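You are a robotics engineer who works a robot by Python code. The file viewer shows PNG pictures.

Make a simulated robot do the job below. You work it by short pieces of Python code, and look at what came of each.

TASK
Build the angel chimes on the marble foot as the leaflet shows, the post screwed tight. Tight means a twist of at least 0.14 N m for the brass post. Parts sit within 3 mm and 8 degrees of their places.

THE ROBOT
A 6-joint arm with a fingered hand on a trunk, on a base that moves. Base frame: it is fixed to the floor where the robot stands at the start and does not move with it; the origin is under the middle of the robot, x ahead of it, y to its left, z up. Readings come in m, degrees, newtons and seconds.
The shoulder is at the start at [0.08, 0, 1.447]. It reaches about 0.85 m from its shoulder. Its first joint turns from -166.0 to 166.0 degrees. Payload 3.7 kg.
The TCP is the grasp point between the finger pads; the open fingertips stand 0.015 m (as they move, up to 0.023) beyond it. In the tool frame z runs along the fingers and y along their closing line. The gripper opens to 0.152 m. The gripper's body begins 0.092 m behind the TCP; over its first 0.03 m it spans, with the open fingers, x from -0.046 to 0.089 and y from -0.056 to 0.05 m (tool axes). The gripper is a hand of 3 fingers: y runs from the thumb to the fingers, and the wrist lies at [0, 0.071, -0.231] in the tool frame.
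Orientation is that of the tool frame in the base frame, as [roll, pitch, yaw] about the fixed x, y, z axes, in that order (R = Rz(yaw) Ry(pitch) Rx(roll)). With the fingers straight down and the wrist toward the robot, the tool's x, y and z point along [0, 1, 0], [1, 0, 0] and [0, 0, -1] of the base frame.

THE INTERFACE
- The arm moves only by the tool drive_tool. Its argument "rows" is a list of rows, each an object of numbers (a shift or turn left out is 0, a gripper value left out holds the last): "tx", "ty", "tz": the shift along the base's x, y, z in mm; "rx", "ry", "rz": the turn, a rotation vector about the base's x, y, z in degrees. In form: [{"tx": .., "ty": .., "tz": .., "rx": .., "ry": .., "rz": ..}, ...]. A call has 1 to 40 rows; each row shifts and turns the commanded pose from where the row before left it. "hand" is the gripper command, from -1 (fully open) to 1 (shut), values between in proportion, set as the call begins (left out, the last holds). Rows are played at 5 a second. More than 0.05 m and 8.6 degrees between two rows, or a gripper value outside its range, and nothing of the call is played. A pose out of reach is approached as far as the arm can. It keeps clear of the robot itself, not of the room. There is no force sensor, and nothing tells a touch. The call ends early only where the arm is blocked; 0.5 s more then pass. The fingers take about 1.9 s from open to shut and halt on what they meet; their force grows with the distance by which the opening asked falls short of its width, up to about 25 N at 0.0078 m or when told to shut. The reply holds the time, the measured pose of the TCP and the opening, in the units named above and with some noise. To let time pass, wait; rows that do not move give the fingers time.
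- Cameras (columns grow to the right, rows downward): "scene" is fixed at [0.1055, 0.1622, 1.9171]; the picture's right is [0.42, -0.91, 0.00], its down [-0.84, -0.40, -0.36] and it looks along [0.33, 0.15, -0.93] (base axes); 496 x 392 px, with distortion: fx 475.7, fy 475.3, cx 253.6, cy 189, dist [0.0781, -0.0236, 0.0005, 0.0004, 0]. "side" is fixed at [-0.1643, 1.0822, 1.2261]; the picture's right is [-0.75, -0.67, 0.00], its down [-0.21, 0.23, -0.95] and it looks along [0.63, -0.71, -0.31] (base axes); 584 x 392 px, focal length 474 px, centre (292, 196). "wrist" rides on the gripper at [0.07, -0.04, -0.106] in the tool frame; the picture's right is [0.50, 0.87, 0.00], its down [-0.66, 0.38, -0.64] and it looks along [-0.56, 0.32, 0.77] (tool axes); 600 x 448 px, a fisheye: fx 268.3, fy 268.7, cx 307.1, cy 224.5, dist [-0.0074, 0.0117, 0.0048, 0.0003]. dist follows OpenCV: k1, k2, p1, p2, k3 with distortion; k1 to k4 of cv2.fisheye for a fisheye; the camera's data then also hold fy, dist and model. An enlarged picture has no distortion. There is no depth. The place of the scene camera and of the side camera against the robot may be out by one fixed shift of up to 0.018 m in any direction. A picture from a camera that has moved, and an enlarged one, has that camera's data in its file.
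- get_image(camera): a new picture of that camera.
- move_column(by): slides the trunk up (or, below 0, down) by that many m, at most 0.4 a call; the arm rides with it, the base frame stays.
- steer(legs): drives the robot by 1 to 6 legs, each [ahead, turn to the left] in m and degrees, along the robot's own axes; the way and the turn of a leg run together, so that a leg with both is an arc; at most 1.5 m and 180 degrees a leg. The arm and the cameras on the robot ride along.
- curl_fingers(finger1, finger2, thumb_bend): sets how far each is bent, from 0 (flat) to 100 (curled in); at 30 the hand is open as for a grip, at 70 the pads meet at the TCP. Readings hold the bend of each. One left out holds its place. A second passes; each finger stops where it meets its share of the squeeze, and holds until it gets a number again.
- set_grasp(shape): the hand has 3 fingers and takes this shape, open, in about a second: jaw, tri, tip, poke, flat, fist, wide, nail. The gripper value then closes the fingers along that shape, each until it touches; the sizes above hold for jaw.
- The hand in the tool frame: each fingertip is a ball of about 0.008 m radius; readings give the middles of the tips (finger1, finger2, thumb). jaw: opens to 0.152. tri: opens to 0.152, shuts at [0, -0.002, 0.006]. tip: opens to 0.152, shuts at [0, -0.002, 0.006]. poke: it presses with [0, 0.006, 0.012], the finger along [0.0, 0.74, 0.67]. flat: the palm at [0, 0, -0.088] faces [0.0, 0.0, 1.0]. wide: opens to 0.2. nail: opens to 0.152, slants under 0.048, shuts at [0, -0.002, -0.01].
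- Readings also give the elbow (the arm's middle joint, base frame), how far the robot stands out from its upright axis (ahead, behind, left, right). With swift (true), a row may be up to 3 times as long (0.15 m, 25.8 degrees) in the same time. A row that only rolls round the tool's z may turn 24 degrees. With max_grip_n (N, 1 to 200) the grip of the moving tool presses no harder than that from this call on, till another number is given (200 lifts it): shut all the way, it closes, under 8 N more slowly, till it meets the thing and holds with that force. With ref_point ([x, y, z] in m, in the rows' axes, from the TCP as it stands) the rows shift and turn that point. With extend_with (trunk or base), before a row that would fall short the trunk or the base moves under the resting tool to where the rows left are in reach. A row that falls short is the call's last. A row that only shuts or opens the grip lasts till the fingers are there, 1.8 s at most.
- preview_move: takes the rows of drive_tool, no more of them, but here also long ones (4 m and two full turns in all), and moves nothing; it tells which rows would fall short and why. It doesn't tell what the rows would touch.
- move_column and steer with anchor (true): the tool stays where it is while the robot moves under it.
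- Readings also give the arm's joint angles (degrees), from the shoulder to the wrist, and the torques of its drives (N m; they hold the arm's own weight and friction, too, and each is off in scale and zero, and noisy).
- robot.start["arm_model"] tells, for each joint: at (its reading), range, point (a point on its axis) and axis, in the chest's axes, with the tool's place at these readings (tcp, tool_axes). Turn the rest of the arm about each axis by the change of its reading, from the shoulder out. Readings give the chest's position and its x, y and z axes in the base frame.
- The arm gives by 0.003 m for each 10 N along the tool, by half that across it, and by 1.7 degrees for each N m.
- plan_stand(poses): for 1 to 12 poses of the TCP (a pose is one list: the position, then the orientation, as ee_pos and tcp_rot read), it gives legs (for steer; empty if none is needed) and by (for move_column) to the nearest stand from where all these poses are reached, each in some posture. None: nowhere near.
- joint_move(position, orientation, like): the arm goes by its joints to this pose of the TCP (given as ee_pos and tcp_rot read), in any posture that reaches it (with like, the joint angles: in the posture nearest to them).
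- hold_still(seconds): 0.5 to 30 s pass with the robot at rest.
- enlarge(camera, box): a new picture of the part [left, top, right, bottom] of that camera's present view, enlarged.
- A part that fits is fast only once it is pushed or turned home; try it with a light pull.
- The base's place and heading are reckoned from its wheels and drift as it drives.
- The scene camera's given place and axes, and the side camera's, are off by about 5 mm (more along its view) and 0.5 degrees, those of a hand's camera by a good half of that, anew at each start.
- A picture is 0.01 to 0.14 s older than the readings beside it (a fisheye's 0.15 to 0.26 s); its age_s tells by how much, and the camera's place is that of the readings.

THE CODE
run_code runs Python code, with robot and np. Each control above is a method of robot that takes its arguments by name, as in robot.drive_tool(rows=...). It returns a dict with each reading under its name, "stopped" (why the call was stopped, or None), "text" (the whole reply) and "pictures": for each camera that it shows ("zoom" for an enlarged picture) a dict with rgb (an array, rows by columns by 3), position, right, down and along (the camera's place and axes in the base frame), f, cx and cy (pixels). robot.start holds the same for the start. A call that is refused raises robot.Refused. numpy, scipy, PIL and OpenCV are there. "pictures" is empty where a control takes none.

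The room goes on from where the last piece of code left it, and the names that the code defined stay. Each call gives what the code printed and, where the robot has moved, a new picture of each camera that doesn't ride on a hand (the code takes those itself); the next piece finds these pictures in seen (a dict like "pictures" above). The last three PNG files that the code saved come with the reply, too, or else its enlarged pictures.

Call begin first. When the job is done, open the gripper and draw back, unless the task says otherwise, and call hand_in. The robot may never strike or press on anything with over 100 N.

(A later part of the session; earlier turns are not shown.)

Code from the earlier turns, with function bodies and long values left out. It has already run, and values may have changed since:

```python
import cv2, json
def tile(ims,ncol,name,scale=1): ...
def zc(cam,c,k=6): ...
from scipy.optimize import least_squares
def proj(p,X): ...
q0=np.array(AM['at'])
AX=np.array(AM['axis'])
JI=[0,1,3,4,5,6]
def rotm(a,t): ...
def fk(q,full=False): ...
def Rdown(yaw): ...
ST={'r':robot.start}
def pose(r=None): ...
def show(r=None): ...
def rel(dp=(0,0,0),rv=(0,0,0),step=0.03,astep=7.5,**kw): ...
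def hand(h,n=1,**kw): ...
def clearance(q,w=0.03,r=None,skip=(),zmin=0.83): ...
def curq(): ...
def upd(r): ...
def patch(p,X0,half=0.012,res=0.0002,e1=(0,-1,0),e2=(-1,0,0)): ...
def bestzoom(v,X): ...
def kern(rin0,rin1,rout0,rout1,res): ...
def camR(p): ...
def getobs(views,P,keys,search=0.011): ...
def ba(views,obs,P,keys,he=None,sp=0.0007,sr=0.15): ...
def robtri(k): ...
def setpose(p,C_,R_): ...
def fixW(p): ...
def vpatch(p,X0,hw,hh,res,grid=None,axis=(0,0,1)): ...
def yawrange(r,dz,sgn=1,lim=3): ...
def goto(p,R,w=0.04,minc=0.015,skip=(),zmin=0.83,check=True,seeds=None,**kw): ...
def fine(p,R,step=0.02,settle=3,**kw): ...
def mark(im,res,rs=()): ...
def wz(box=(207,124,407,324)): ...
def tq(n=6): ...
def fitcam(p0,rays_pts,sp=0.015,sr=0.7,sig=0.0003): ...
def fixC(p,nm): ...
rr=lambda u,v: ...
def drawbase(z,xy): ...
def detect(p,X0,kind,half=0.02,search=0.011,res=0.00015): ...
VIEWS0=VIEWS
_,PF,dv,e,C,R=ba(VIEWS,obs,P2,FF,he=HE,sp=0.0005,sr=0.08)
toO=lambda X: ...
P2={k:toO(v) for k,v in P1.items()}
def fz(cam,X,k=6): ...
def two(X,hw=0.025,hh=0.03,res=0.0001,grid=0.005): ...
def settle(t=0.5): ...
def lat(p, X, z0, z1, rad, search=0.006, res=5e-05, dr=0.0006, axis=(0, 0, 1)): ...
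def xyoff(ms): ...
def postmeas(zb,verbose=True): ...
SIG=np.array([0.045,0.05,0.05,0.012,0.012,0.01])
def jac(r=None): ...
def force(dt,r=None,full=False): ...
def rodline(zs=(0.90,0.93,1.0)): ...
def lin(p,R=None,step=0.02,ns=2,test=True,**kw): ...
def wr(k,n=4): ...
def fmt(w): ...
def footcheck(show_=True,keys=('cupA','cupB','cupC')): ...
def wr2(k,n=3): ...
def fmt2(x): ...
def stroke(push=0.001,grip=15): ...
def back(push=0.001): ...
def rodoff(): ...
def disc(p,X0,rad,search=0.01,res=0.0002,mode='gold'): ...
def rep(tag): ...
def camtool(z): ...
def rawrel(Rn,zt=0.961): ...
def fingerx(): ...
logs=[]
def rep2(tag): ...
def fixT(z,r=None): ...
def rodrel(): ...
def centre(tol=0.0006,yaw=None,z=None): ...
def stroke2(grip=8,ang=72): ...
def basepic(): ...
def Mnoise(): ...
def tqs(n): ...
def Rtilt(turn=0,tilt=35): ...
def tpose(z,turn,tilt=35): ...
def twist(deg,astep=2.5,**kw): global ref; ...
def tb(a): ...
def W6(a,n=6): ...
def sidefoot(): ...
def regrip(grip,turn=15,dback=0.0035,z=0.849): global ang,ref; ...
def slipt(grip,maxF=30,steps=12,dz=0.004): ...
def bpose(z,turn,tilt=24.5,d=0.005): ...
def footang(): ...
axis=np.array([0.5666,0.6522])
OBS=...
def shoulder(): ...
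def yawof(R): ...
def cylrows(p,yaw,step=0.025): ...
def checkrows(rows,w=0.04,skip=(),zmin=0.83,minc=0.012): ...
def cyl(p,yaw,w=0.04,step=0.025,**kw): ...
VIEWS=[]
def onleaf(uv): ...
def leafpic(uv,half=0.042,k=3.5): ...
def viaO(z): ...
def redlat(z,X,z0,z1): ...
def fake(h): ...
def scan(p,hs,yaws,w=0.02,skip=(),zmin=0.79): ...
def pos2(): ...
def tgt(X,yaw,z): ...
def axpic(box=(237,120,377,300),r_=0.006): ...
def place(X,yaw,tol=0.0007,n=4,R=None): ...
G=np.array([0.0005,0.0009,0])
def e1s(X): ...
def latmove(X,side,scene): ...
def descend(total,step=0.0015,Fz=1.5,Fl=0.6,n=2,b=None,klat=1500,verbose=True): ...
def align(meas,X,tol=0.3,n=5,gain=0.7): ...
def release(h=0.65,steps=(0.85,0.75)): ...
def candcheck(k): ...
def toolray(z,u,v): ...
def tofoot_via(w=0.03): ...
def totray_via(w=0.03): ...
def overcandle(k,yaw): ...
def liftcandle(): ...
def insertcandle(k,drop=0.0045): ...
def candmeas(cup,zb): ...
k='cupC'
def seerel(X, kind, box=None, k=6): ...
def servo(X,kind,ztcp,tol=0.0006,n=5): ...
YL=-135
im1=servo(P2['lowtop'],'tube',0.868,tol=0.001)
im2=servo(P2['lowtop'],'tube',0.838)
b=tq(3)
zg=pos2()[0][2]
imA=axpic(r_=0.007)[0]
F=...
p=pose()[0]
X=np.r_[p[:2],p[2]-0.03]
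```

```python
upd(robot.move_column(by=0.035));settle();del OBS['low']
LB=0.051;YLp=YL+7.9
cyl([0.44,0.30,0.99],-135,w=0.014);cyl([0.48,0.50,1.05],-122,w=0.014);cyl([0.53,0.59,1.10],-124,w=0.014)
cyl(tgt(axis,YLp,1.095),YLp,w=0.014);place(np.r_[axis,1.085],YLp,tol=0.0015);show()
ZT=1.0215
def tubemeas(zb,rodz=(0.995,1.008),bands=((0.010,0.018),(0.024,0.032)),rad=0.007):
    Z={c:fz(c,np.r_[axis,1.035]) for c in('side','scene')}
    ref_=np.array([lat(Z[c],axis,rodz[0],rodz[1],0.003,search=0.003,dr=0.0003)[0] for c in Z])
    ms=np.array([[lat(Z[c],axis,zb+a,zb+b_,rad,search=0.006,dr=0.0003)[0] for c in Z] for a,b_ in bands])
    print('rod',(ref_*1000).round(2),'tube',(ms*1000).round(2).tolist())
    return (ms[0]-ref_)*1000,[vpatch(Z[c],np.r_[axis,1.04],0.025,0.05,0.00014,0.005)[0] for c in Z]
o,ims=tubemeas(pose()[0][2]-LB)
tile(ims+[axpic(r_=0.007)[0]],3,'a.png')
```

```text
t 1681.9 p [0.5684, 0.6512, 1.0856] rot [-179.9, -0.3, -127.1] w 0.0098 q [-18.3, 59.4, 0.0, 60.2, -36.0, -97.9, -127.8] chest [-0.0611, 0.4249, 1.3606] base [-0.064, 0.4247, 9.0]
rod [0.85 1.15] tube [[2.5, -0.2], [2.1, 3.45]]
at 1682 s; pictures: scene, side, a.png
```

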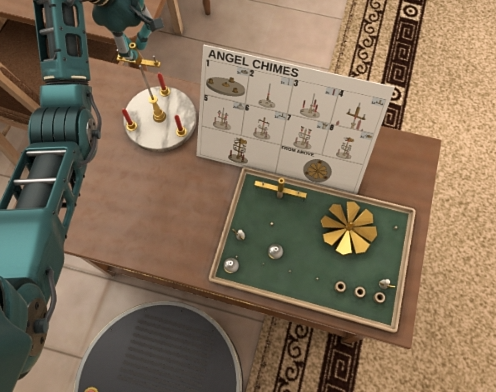

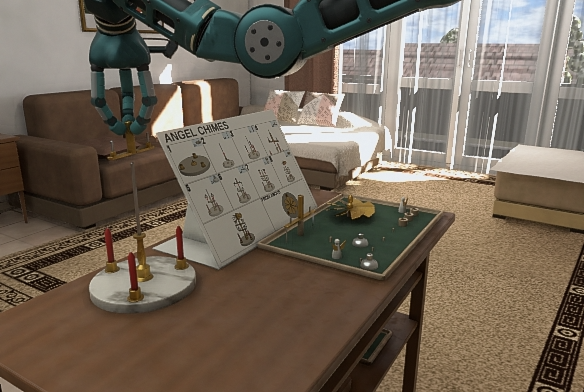

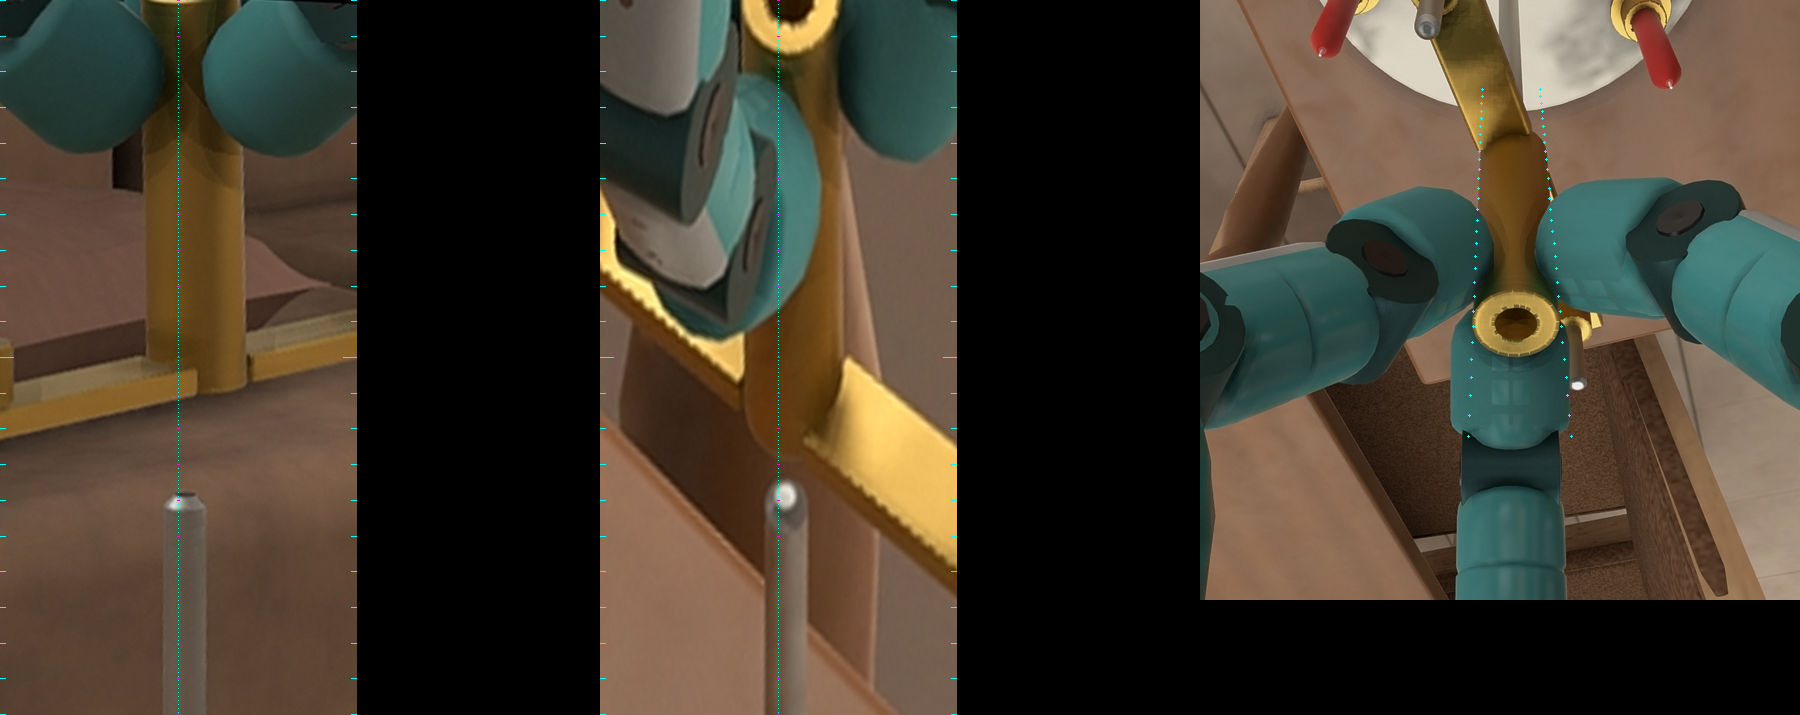

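```python
def untilt(side_deg,scene_deg,X):
    t=np.linalg.solve(e1s(X),np.array([side_deg,scene_deg]));return np.array([t[1],-t[0],0])
def tubemeas(zb,rodz=(0.995,1.008),band={'side':(0.006,0.014),'scene':(0.002,0.0075)},rad=0.007):
    Z={c:fz(c,np.r_[axis,1.035]) for c in('side','scene')}
    ref_=np.array([lat(Z[c],axis,rodz[0],rodz[1],0.003,search=0.003,dr=0.0003)[0] for c in Z])
    ms=np.array([lat(Z[c],axis,zb+band[c][0],zb+band[c][1],rad,search=0.004,dr=0.0002)[0] for c in Z])
    up=lat(Z['side'],axis,zb+0.024,zb+0.031,rad,search=0.005,dr=0.0002)[0]
    o=(ms-ref_)*1000;print('offset',o.round(2),'side lean deg %.1f'%np.degrees((up-ms[0])/0.0175))
    return o,[vpatch(Z[c],np.r_[axis,1.04],0.025,0.05,0.00014,0.005)[0] for c in Z]
rv=untilt(-0.8,-0.3,np.r_[axis,1.03]);d=latmove(np.r_[axis,1.03],-1.65+0.7,-0.85+0.25)*0.7
rel([d[0],d[1],-0.011],rv,step=0.004);settle(0.7);show()
o,ims=tubemeas(1.0245)
def baryaw(dzpin,half=0.04):
    p,R=pose();out=[]
    for s in(1,-1):
        a=np.radians(107.5);X=np.r_[p[:2]+s*half*np.array([np.cos(a),np.sin(a)]),p[2]+dzpin]
        e,im=seerel(X,'pin');out.append((e,im))
    v=out[0][0]-out[1][0];return np.degrees(np.arctan2(v[1],v[0])),np.linalg.norm(v[:2]),[o[1] for o in out]
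a_,l_,pi_=baryaw(-0.0205);print(a_,l_)
tile(ims+[np.vstack(pi_)],3,'a.png')
```

```text
t 1683.7 p [0.569, 0.6526, 1.0753] rot [180.0, 0.4, -127.4] w 0.0098 q [-18.2, 58.2, 0.0, 60.3, -35.6, -97.0, -126.3] chest [-0.0611, 0.4249, 1.3606] base [-0.064, 0.4247, 9.0]
offset [ 0.05 -0.35] side lean deg -0.5
103.27943972086214 0.0771691083941794
at 1684 s; pictures: scene, side, a.png
```

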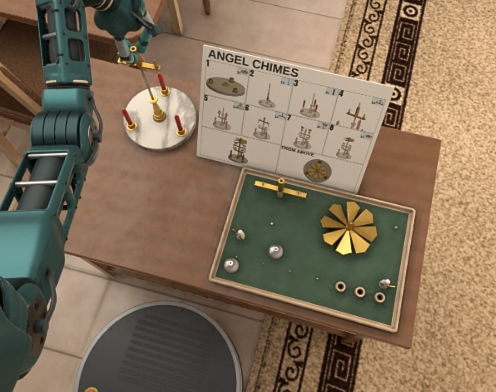

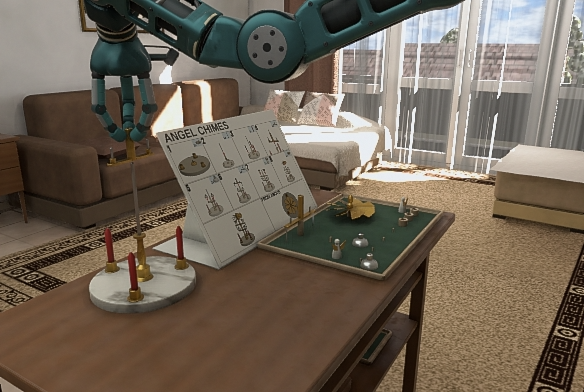

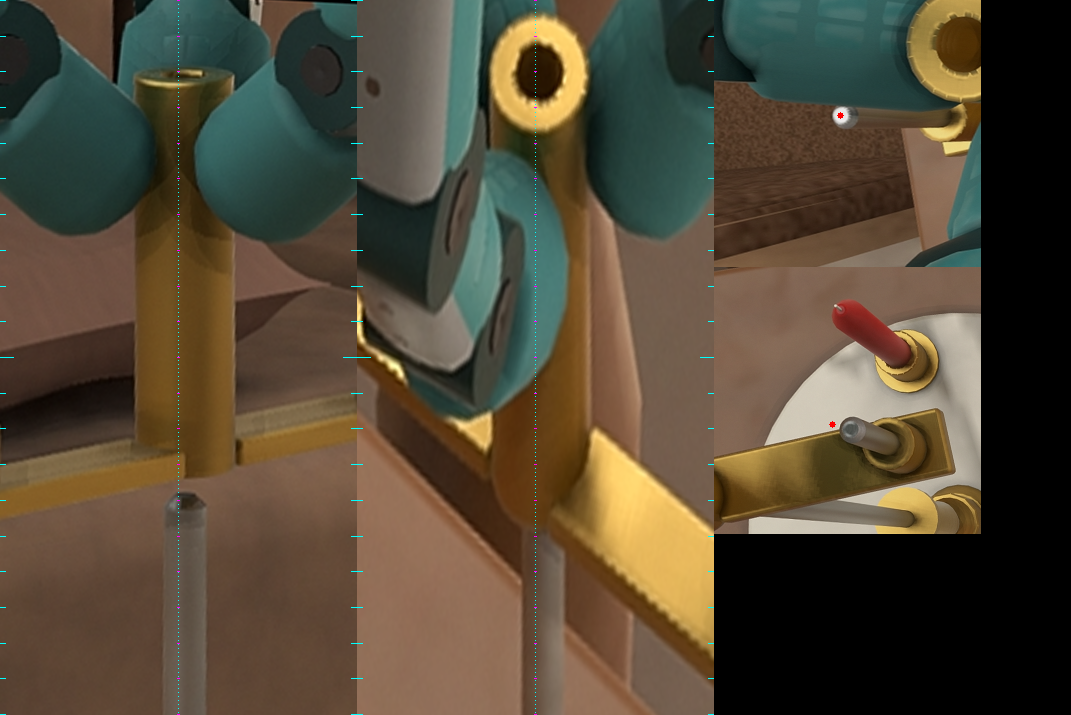

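```python
def linkR(q):
    R_=np.eye(3);out=[]
    for j in JI:
        R_=R_@rotm(AX[j],np.radians(q[j]-q0[j]));out.append(R_)
    return out
def greg(q):
    T,ax,pt=fk(np.array(q,float),True);Rs=linkR(q);Y=np.zeros((6,15));g=np.array([0,0,1.])
    for i in range(1,6):
        for j in range(i+1):
            Y[j,3*(i-1):3*i]=np.cross(Rs[i].T,g)@ax[j]
    return Y
DAT=[(v['r']['joint angles'],np.array(v['r']['joint torques'])[JI]) for v in VIEWS0+VIEWS]+[(l[3]['joint angles'],np.array(l[3]['joint torques'])[JI]) for l in logs[:4]]
def fitg():
    Ys=np.array([greg(q) for q,t in DAT]);Ts=np.array([t for q,t in DAT])
    def res(x): return np.r_[(((Ys@x[:15])*(1+x[15:21])+x[21:27]-Ts)/SIG).ravel(),x[:15]/30,x[15:21]/0.05]
    s=least_squares(res,np.zeros(27));print('rms',((res(s.x)[:len(DAT)*6]).reshape(-1,6)*SIG).std(0),'scale',s.x[15:21]);return s.x
GX=fitg()
def grav(q=None):
    q=ST['r']['joint angles'] if q is None else q;t=np.zeros(7);t[JI]=(greg(q)@GX[:15])*(1+GX[15:21])+GX[21:27];return t
def resid(n=2): 
    t=tq(n);return t-grav()
print(force(resid(3)))
def descend2(total,step=0.003,Fz=1.5,Fl=0.5,n=2,b=None,klat=1500,verbose=True,rv=None):
    b=resid(4) if b is None else b;done=0;d=np.zeros(2)
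    while done<total-1e-6:
        s=min(step,total-done);rel([d[0],d[1],-s],step=0.003);done+=s;settle(0.5);F=force(resid(n)-b)
        if verbose:print('  %.1f z %.4f'%(done*1000,pose()[0][2]),F.round(2))
        d=np.clip(F[:2]/klat,-0.0008,0.0008) if np.linalg.norm(F[:2])>Fl else np.zeros(2)
        if F[2]>Fz or np.linalg.norm(F[:2])>4:break
    return F,b
F,b=descend2(0.024,step=0.003)
o,ims=tubemeas(pose()[0][2]-LB,rodz=(0.97,0.98));tile(ims,2,'a.png')
```

```text
rms [0.0337 0.1518 0.073  0.012  0.0157 0.0109] scale [ 0.     -0.0716 -0.0706  0.0978  0.0149  0.0098]
[ 0.0243  0.0056 -0.9675]
  3.0 z 1.0705 [ 0.01  0.02 -0.08]
  6.0 z 1.0677 [ 0.18 -0.02 -0.06]
  9.0 z 1.0656 [ 0.15  0.11 -0.15]
  12.0 z 1.0624 [ 0.2   0.11 -0.17]
  15.0 z 1.0606 [ 0.08  0.08 -0.15]
  18.0 z 1.0568 [ 0.05  0.36 -0.19]
  21.0 z 1.0545 [-0.    0.19  0.03]
  24.0 z 1.0517 [ 0.12  0.36 -0.04]
offset [0.55 0.  ] side lean deg 0.2
at 1706 s; pictures: scene, side, a.png
```

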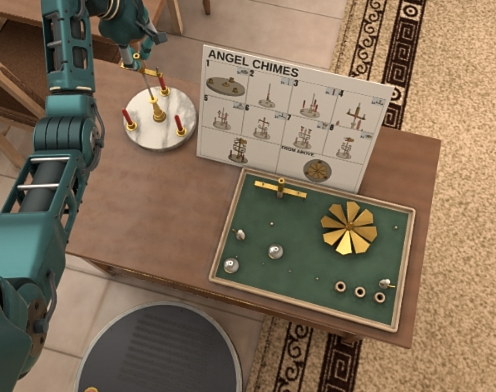

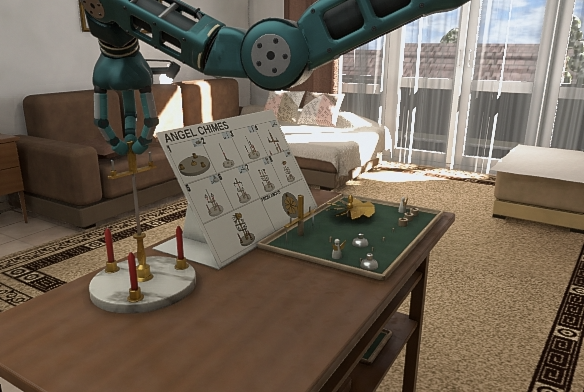

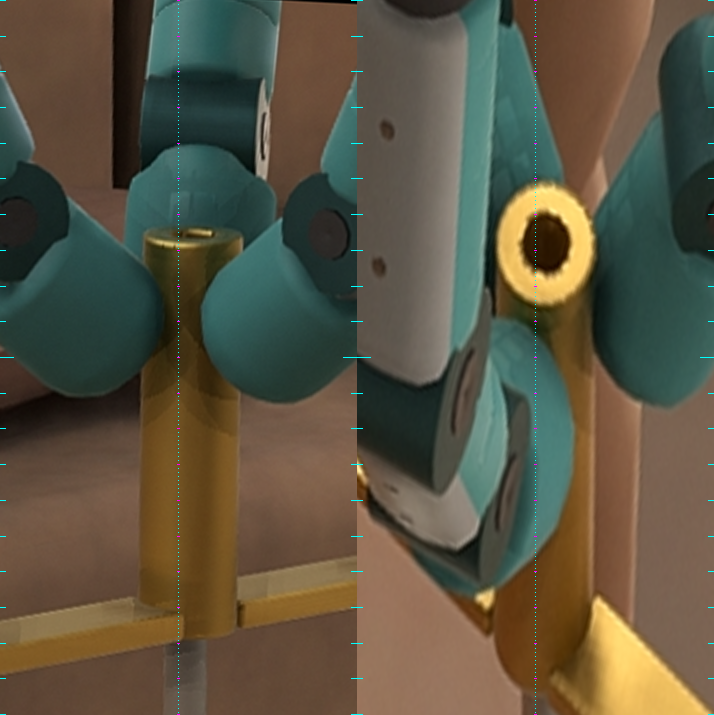

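```python
F,b=descend2(0.102,step=0.006,b=b,Fz=2.0,Fl=0.6);show()
def pins(z,half,cams=('scene',)):
    zs=fz('scene',np.r_[axis,z]);out=[];ims=[]
    for s in(1,-1):
        a=np.radians(106);X=np.r_[axis+s*half*np.array([np.cos(a),np.sin(a)]),z]
        ims.append(mark(patch(zs,X,0.012,0.0001)[0],0.0001))
        e,im=seerel(X,'pin');ims.append(im);out.append(e)
    v=out[0]-out[1];print('yaw',np.degrees(np.arctan2(v[1],v[0])),np.linalg.norm(v[:2]));return ims
tile(pins(pose()[0][2]-0.0205,0.04),4,'a.png',1.3)
```

```text
6.0 z 1.0457 [ 0.07  0.18 -0.1 ]
  12.0 z 1.0391 [ 0.04  0.01 -0.07]
  18.0 z 1.0326 [-0.01 -0.   -0.06]
  24.0 z 1.0266 [2.21 0.49 0.06]
  30.0 z 1.0203 [-0.09 -0.03  0.08]
  36.0 z 1.0155 [-0.14 -1.15  0.34]
  42.0 z 1.0088 [ 0.66  0.43 -0.09]
  48.0 z 1.0015 [-0.03  0.04  0.2 ]
  54.0 z 0.9942 [-0.38  0.25  0.09]
  60.0 z 0.9896 [-0.29  0.14 -0.02]
  66.0 z 0.9837 [-0.52  0.27 -0.02]
  72.0 z 0.9794 [-0.4   0.61  0.22]
  78.0 z 0.9720 [0.08 0.05 0.01]
  84.0 z 0.9657 [1.58 1.09 0.  ]
  90.0 z 0.9610 [-0.48  0.23  0.12]
  96.0 z 0.9543 [-0.32 -0.94  0.45]
  102.0 z 0.9493 [-0.31 -0.44  0.31]
t 1749.2 p [0.5683, 0.6535, 0.9493] rot [-180.0, 0.7, -126.9] w 0.009 q [-18.2, 52.1, 0.0, 45.7, -35.8, -79.6, -114.5] chest [-0.0599, 0.4258, 1.3618] base [-0.064, 0.4247, 9.0]
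yaw 101.3308990633609 0.06720679949409228
at 1749 s; pictures: scene, side, a.png
```

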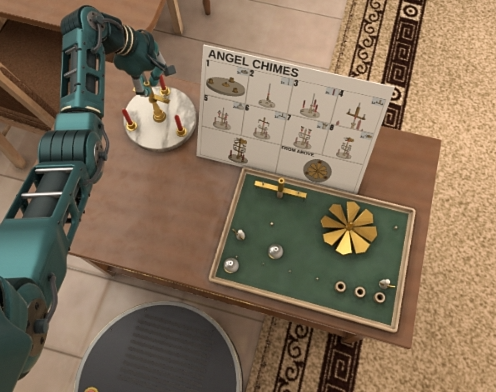

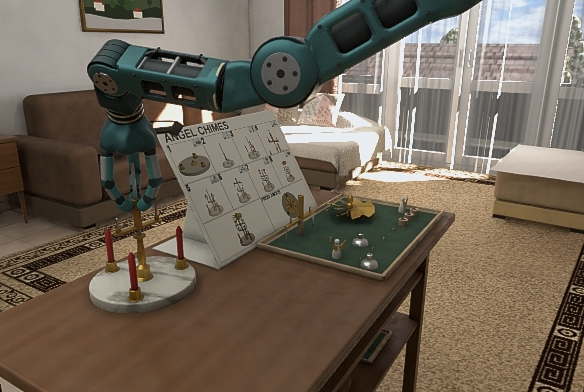

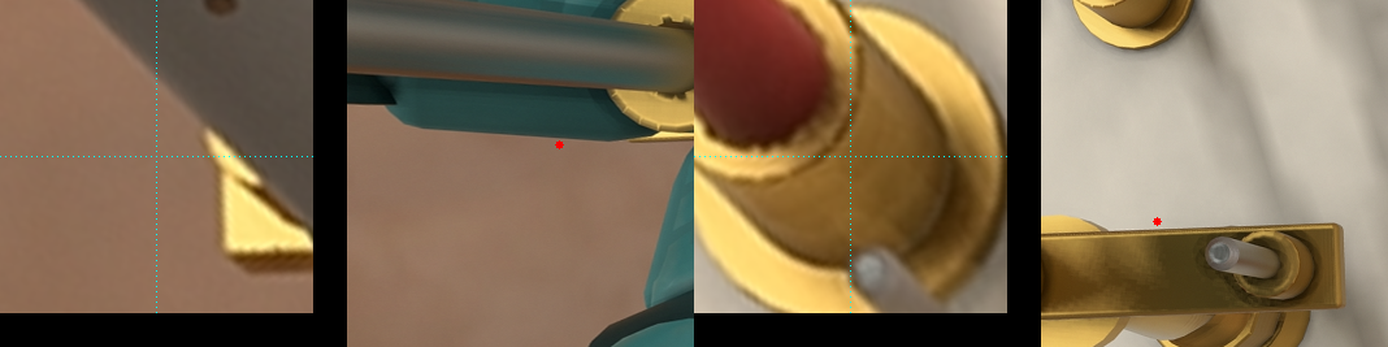

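```python
def topview(z,half=0.055,res=0.0002,cam='wrist',ang=107.5,marks=(0.04,)):
    X=np.r_[axis,z]
    if cam=='wrist':
        Wn=fixT({'f':268.3,'fy':268.7,'cx':307.1,'cy':224.5,'dist':[-0.0074,0.0117,0.0048,0.0003],'model':'fisheye'})
        zz_=fixW(zc('wrist',proj(Wn,X),2.2))
    else: zz_=fz('scene',X)
    a=np.radians(ang);e1=-np.array([np.cos(a),np.sin(a),0]);e2=np.array([e1[1],-e1[0],0])
    im=patch(zz_,X,half,res,e1,e2)[0].copy();n=im.shape[0]//2
    im[n,::5]=(0,255,255)
    for m in marks:
        for s in(1,-1):im[n-12:n+12:2,n+int(s*m/res)]=(255,0,255)
    return im
rel([0,0,0],[0,0,14.5],astep=3);settle();b2=resid(2);print(force(b2-b).round(2))
F,b=descend2(0.016,step=0.002,b=b,Fz=1.2,Fl=0.7);show()
tile([topview(0.8895),topview(0.8895,cam='scene'),fz('side',np.r_[axis,0.90])],3,'a.png')
```

```text
[-0.76  0.38  0.3 ]
  2.0 z 0.9460 [0.58 0.62 0.06]
  4.0 z 0.9448 [-0.07  0.06  0.34]
  6.0 z 0.9427 [-0.18  0.2   0.3 ]
  8.0 z 0.9401 [-0.23  0.03  0.3 ]
  10.0 z 0.9403 [-2.11 -0.44  1.02]
  12.0 z 0.9366 [-0.38  0.29  0.34]
  14.0 z 0.9351 [1.43 0.46 2.71]
t 1768.3 p [0.5686, 0.6525, 0.9351] rot [180.0, 0.6, -112.8] w 0.0091 q [-17.1, 47.7, 0.0, 51.7, -30.2, -72.8, -128.5] chest [-0.0602, 0.4258, 1.3618] base [-0.064, 0.4247, 9.0]
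at 1768 s; pictures: scene, side, a.png
```

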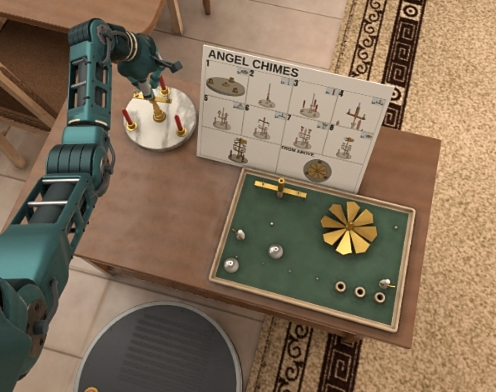

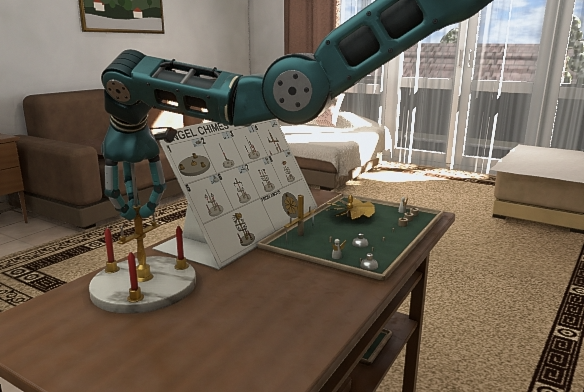

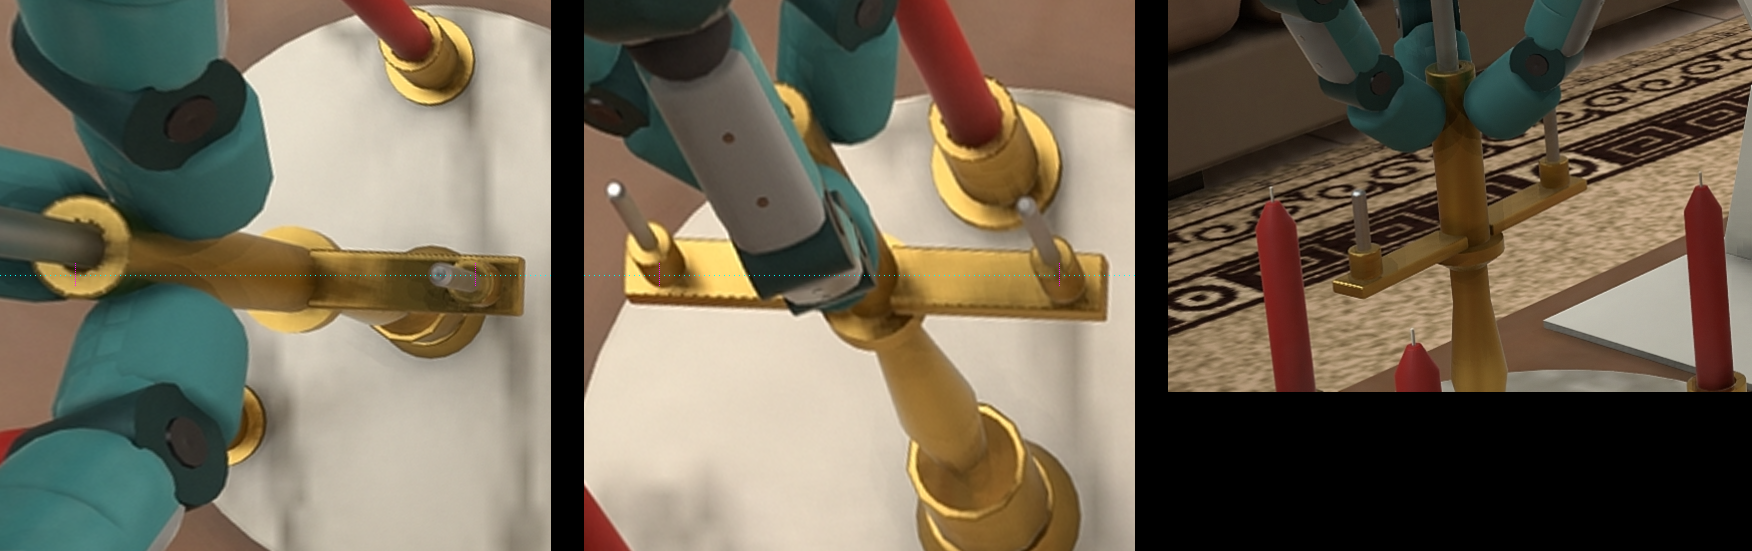

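```python
rel([0,0,0.0012],[0,0,2.5],astep=1.5);settle();print(force(resid(2)-b).round(2))
release(0.62);print(ST['r']['gripper_width'],force(resid(2)-b).round(2))
p=pose()[0];lin(np.r_[p[:2],1.05],step=0.008);show()
OBS['lowbar']=(np.r_[axis+0.045*np.array([-0.30,0.954]),0.90],np.r_[axis-0.045*np.array([-0.30,0.954]),0.90],0.018)
X=np.r_[axis,0.90]
tile([topview(0.8895),topview(0.8895,cam='scene'),vpatch(fz('side',X),X,0.04,0.055,0.0002,0.005)[0]],3,'a.png')
```

```text
[1.89 1.31 1.08]
0.0284 [-0.02 -0.04  0.89]
t 1779.2 p [0.5699, 0.6536, 1.0521] rot [179.7, 0.8, -110.4] w 0.0285 q [-16.8, 53.0, 0.0, 66.6, -27.1, -89.3, -140.5] chest [-0.06, 0.4259, 1.3618] base [-0.064, 0.4247, 9.0]
at 1779 s; pictures: scene, side, a.png
```

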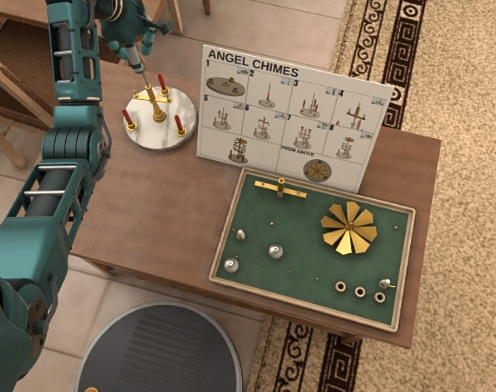

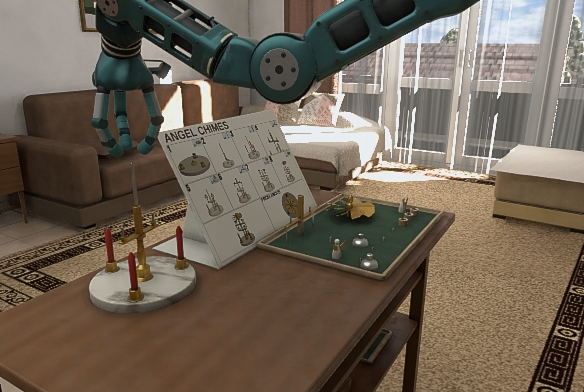

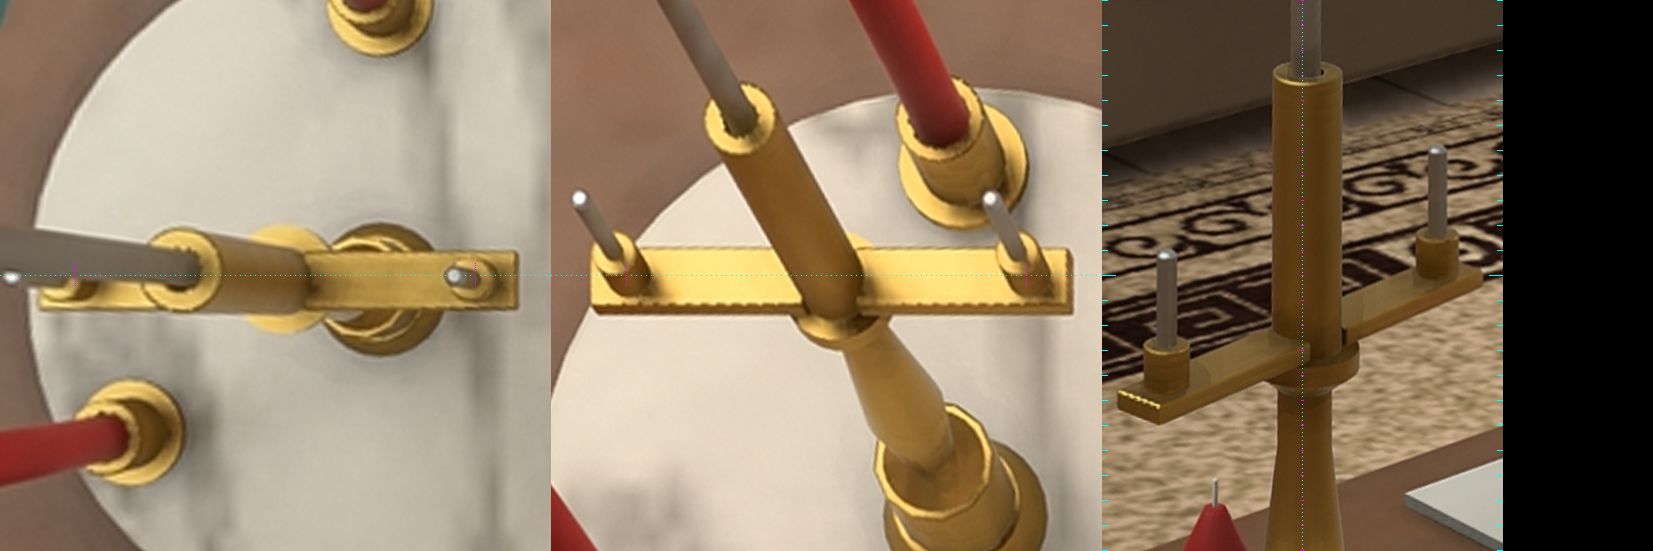

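```python
ub=np.array([np.cos(np.radians(107.5)),np.sin(np.radians(107.5))])
def pinref(X,z0,z1,rad=0.002):
    Z={c:fz(c,X) for c in('side','scene')}
    o=np.array([lat(Z[c],X,z0,z1,rad,search=0.004,dr=0.0002)[0] for c in Z])
    return np.r_[X[:2]+np.linalg.solve(e1s(X),o),X[2]],[vpatch(Z[c],X,0.012,0.02,0.0001,0.005)[0] for c in Z],o*1000
cyl([0.52,0.56,1.06],-115);cyl([0.45,0.40,1.0],-135)
upd(robot.move_column(by=0.06));settle()
PIN={};ims=[]
for k,s in(('L',1),('R',-1)):
    X,im,o=pinref(np.r_[axis+s*0.04*ub,0.9155],0.906,0.912);PIN[k]=X;ims+=im;print(k,X,o)
YBe=-150;hand(0.58,3)
cyl(tgt(P2['bell2'],YBe,0.90),YBe,w=0.032);lin(tgt(P2['bell2'],YBe,0.842),Rdown(YBe),step=0.008);place(np.r_[P2['bell2'][:2],0.842],YBe,tol=0.002)
im1=servo(P2['bell2'],'bell',0.842,tol=0.001);show()
b=resid(2);lin(tgt(P2['bell2'],YBe,0.8145),Rdown(YBe),step=0.005);print(force(resid(2)-b).round(2));im2=servo(P2['bell2'],'bell',0.814);show()
tile(ims+[im1,im2],6,'a.png');tile([axpic(r_=0.0055)[0],fz('side',P2['bell2'])],2,'b.png')
```

```text
L [0.5542 0.6895 0.9155] [0.9 0.2]
R [0.576  0.6146 0.9155] [ 0.95 -2.25]
  servo [ 1.4  -0.38] 0.4
  servo [0.24 0.38] 0.2
t 1794.3 p [0.2908, 0.3073, 0.8418] rot [179.9, 0.2, -150.2] w 0.0311 q [25.6, -8.5, 0.0, 104.5, -28.7, -67.7, -131.8] chest [-0.061, 0.4256, 1.4217] base [-0.064, 0.4247, 9.0]
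[ 0.08 -0.13 -0.2 ]
  servo [ 0.57 -0.02] -0.8
t 1798.6 p [0.2922, 0.3083, 0.8148] rot [180.0, -0.5, -150.3] w 0.0311 q [25.2, -7.9, 0.0, 98.0, -30.5, -63.0, -128.4] chest [-0.061, 0.4256, 1.4217] base [-0.064, 0.4247, 9.0]
at 1799 s; pictures: scene, side, a.png, b.png
```

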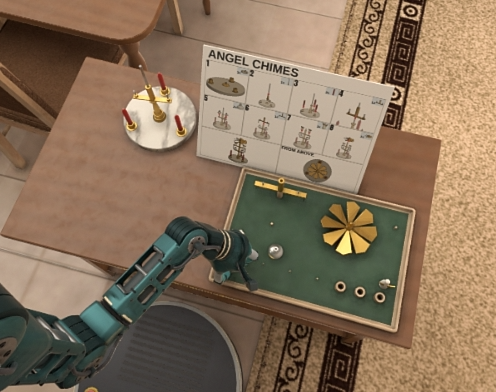

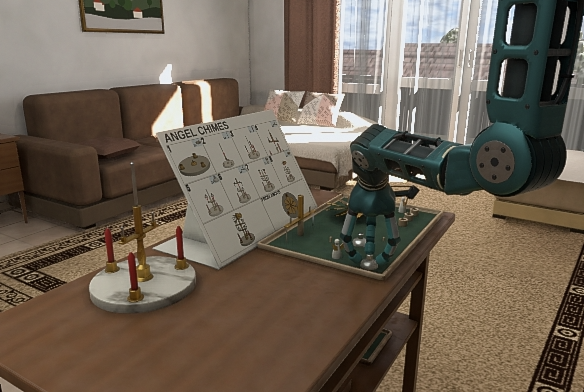

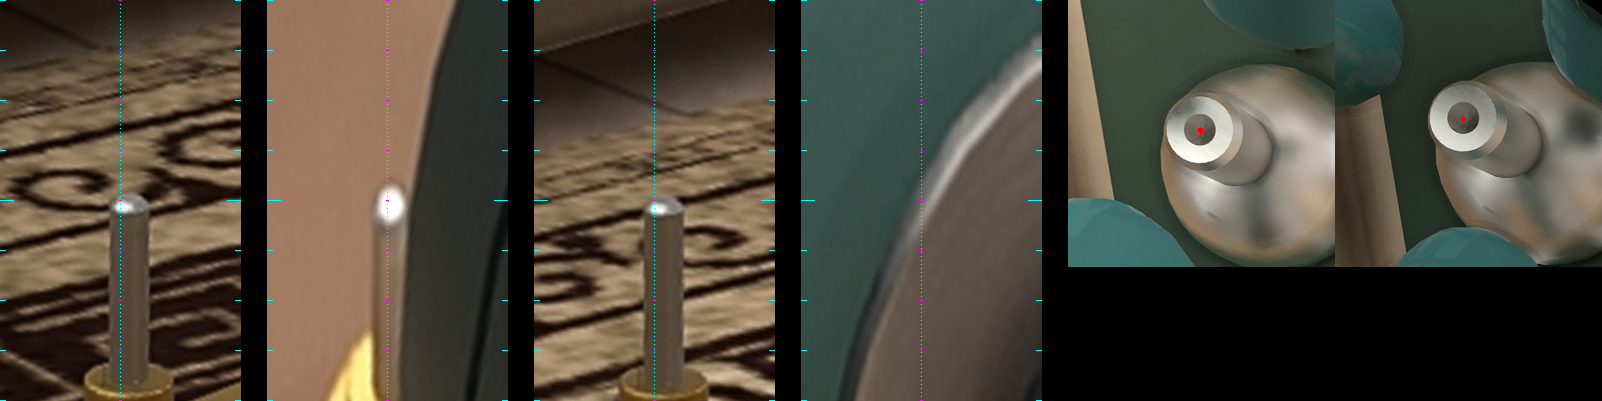

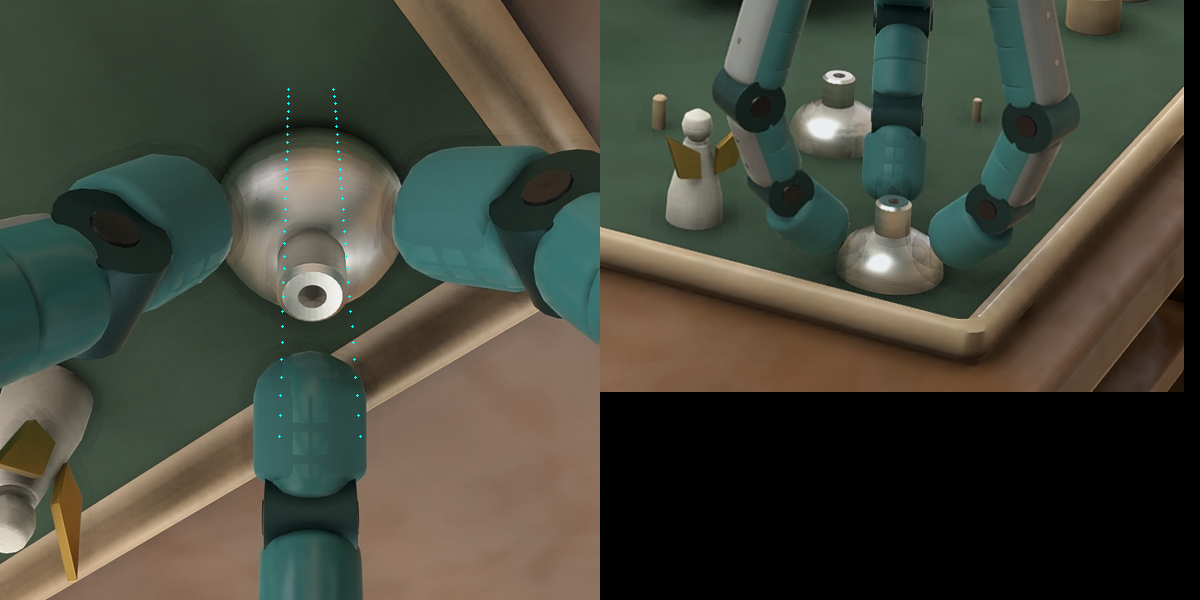

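```python
ims=[]
for k,s in(('L',1),('R',-1)):
    X,im,o=pinref(np.r_[axis+s*0.04*ub,0.915],0.905,0.911);PIN[k]=X;ims+=im;print(k,X,o)
print(np.linalg.norm(PIN['L']-PIN['R']))
b=resid(3);hand(1,10,max_grip_n=5);settle();print('grip',ST['r']['gripper_width'],force(resid(2)-b).round(2));zg=pos2()[0][2];imA=axpic(r_=0.0055)[0]
for i in range(2):
    rel([0,0,0.008],step=0.004);settle();F=force(resid(1)-b);print(F.round(2));assert np.linalg.norm(F)<2
rel([0,0,0.05],step=0.01);settle();show();print(zg)
p=pose()[0];X=np.r_[p[:2],p[2]-0.015]
tile([imA,axpic(r_=0.0055)[0],vpatch(fz('side',X),X,0.03,0.03,0.0001,0.005)[0]],3,'a.png');tile(ims,4,'b.png');print(X)
```

```text
L [0.5542 0.6895 0.915 ] [0.9  0.25]
R [0.5783 0.6132 0.915 ] [0.95 0.4 ]
0.08007569508079314
grip 0.0067 [-0.11 -0.09  0.51]
[ 0.02  0.1  -0.17]
[ 0.05 -0.06 -0.38]
t 1811.0 p [0.2917, 0.3072, 0.8798] rot [180.0, -0.5, -150.3] w 0.0073 q [25.2, -8.0, 0.0, 112.6, -27.8, -75.7, -135.9] chest [-0.061, 0.4256, 1.4217] base [-0.064, 0.4247, 9.0]
0.8149956990578487
[0.2917 0.3072 0.8648]
at 1811 s; pictures: scene, side, a.png, b.png
```

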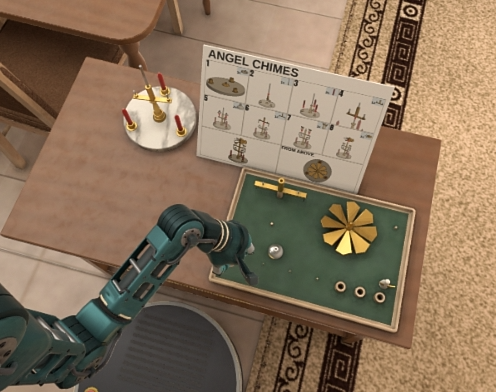

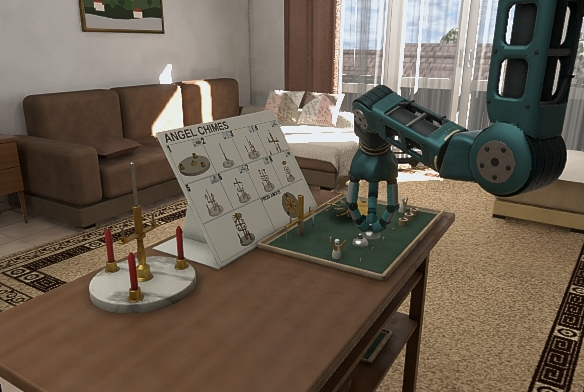

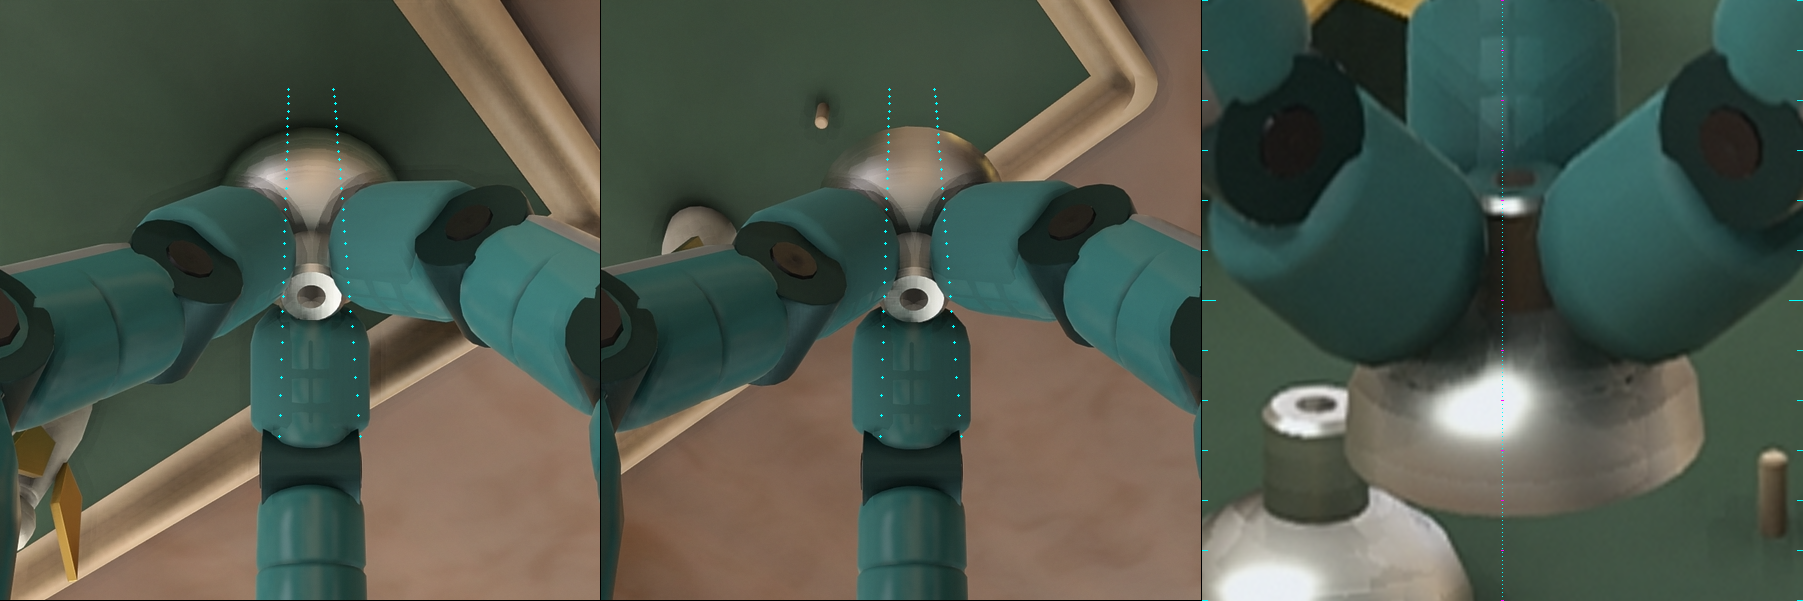

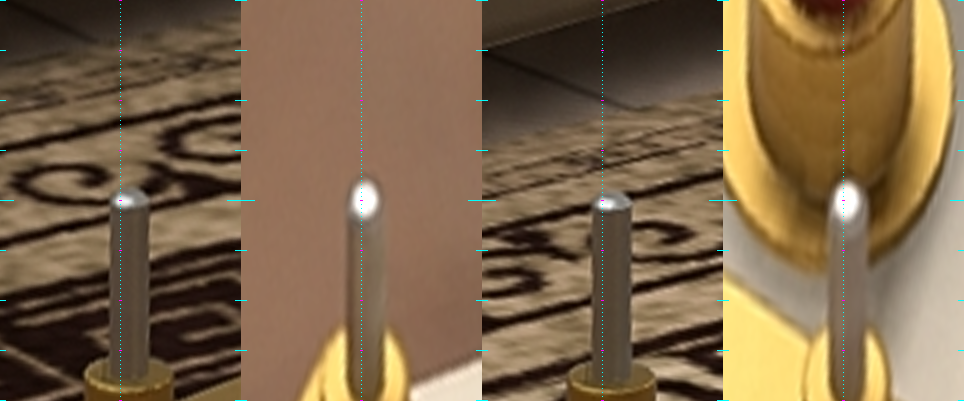

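```python
LBe=0.0295
OBS['tube']=(np.r_[axis,0.89],np.r_[axis,0.94],0.007)
lin(pose()[0]+[0.03,0.01,0.05]);cyl([0.45,0.42,1.03],-130,w=0.01);cyl([0.51,0.57,1.09],-115,w=0.01)
upd(robot.move_column(by=-0.08,anchor=True));settle()
YB1=-110
cyl(tgt(PIN['L'],YB1,1.085),YB1,w=0.01);place(np.r_[PIN['L'][:2],1.07],YB1,tol=0.002)
rows=cylrows(tgt(PIN['L'],YB1,0.956),YB1);print(checkrows(rows,0.01,minc=0.0,skip=('lowbar',)))
b=resid(2)
for z_ in (1.02,0.985,0.956):
    lin(tgt(PIN['L'],YB1,z_),Rdown(YB1),step=0.008);F=force(resid(1)-b);print(z_,F.round(2));assert np.linalg.norm(F)<1.5
def bellmeas(k,zr):
    X=PIN[k];Z={c:fz(c,X+[0,0,0.01]) for c in('side','scene')}
    ms=[lat(Z[c],X,zr+bd[0],zr+bd[1],0.0178,search=0.005,dr=0.0003) for c,bd in zip(Z,((0.0,0.003),(-0.001,0.004)))]
    pin=lat(Z['side'],X,0.8995,0.9035,0.002,search=0.003,dr=0.0002)[0]
    o=np.array([m[0] for m in ms])*1000;print('dome',o.round(2),'r',[round(m[2]*1000,2) for m in ms],'pin side %.2f'%(pin*1000));o[0]-=pin*1000
    ims=[]
    for c,m in zip(Z,ms):
        im=vpatch(Z[c],np.r_[X[:2],0.925],0.028,0.03,0.0001,0.005)[0];cx=im.shape[1]//2;y=int(300-(zr+0.0015-0.925)/0.0001)
        for s in(-1,1):im[y-15:y+15:2,int(round(cx+(m[0]+s*m[2])/0.0001))]=(255,0,0)
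        ims.append(im)
    return o,ims
show();o,ims=bellmeas('L',pose()[0][2]-LBe);tile(ims+[axpic(r_=0.0055)[0]],3,'a.png')
```

```text
(np.float64(0.015437181587197805), 'tube')
1.02 [ 0.13 -0.01 -0.39]
0.985 [ 0.06  0.01 -0.26]
0.956 [ 0.08 -0.06 -0.11]
t 1838.6 p [0.555, 0.6902, 0.9574] rot [180.0, -0.3, -109.9] w 0.0072 q [-21.3, 50.3, 0.0, 55.4, -30.5, -79.4, -131.0] chest [-0.0603, 0.4245, 1.3409] base [-0.064, 0.4247, 9.0]
dome [ 0.15 -2.2 ] r [17.9, 17.45] pin side 0.00
at 1839 s; pictures: scene, side, a.png
```

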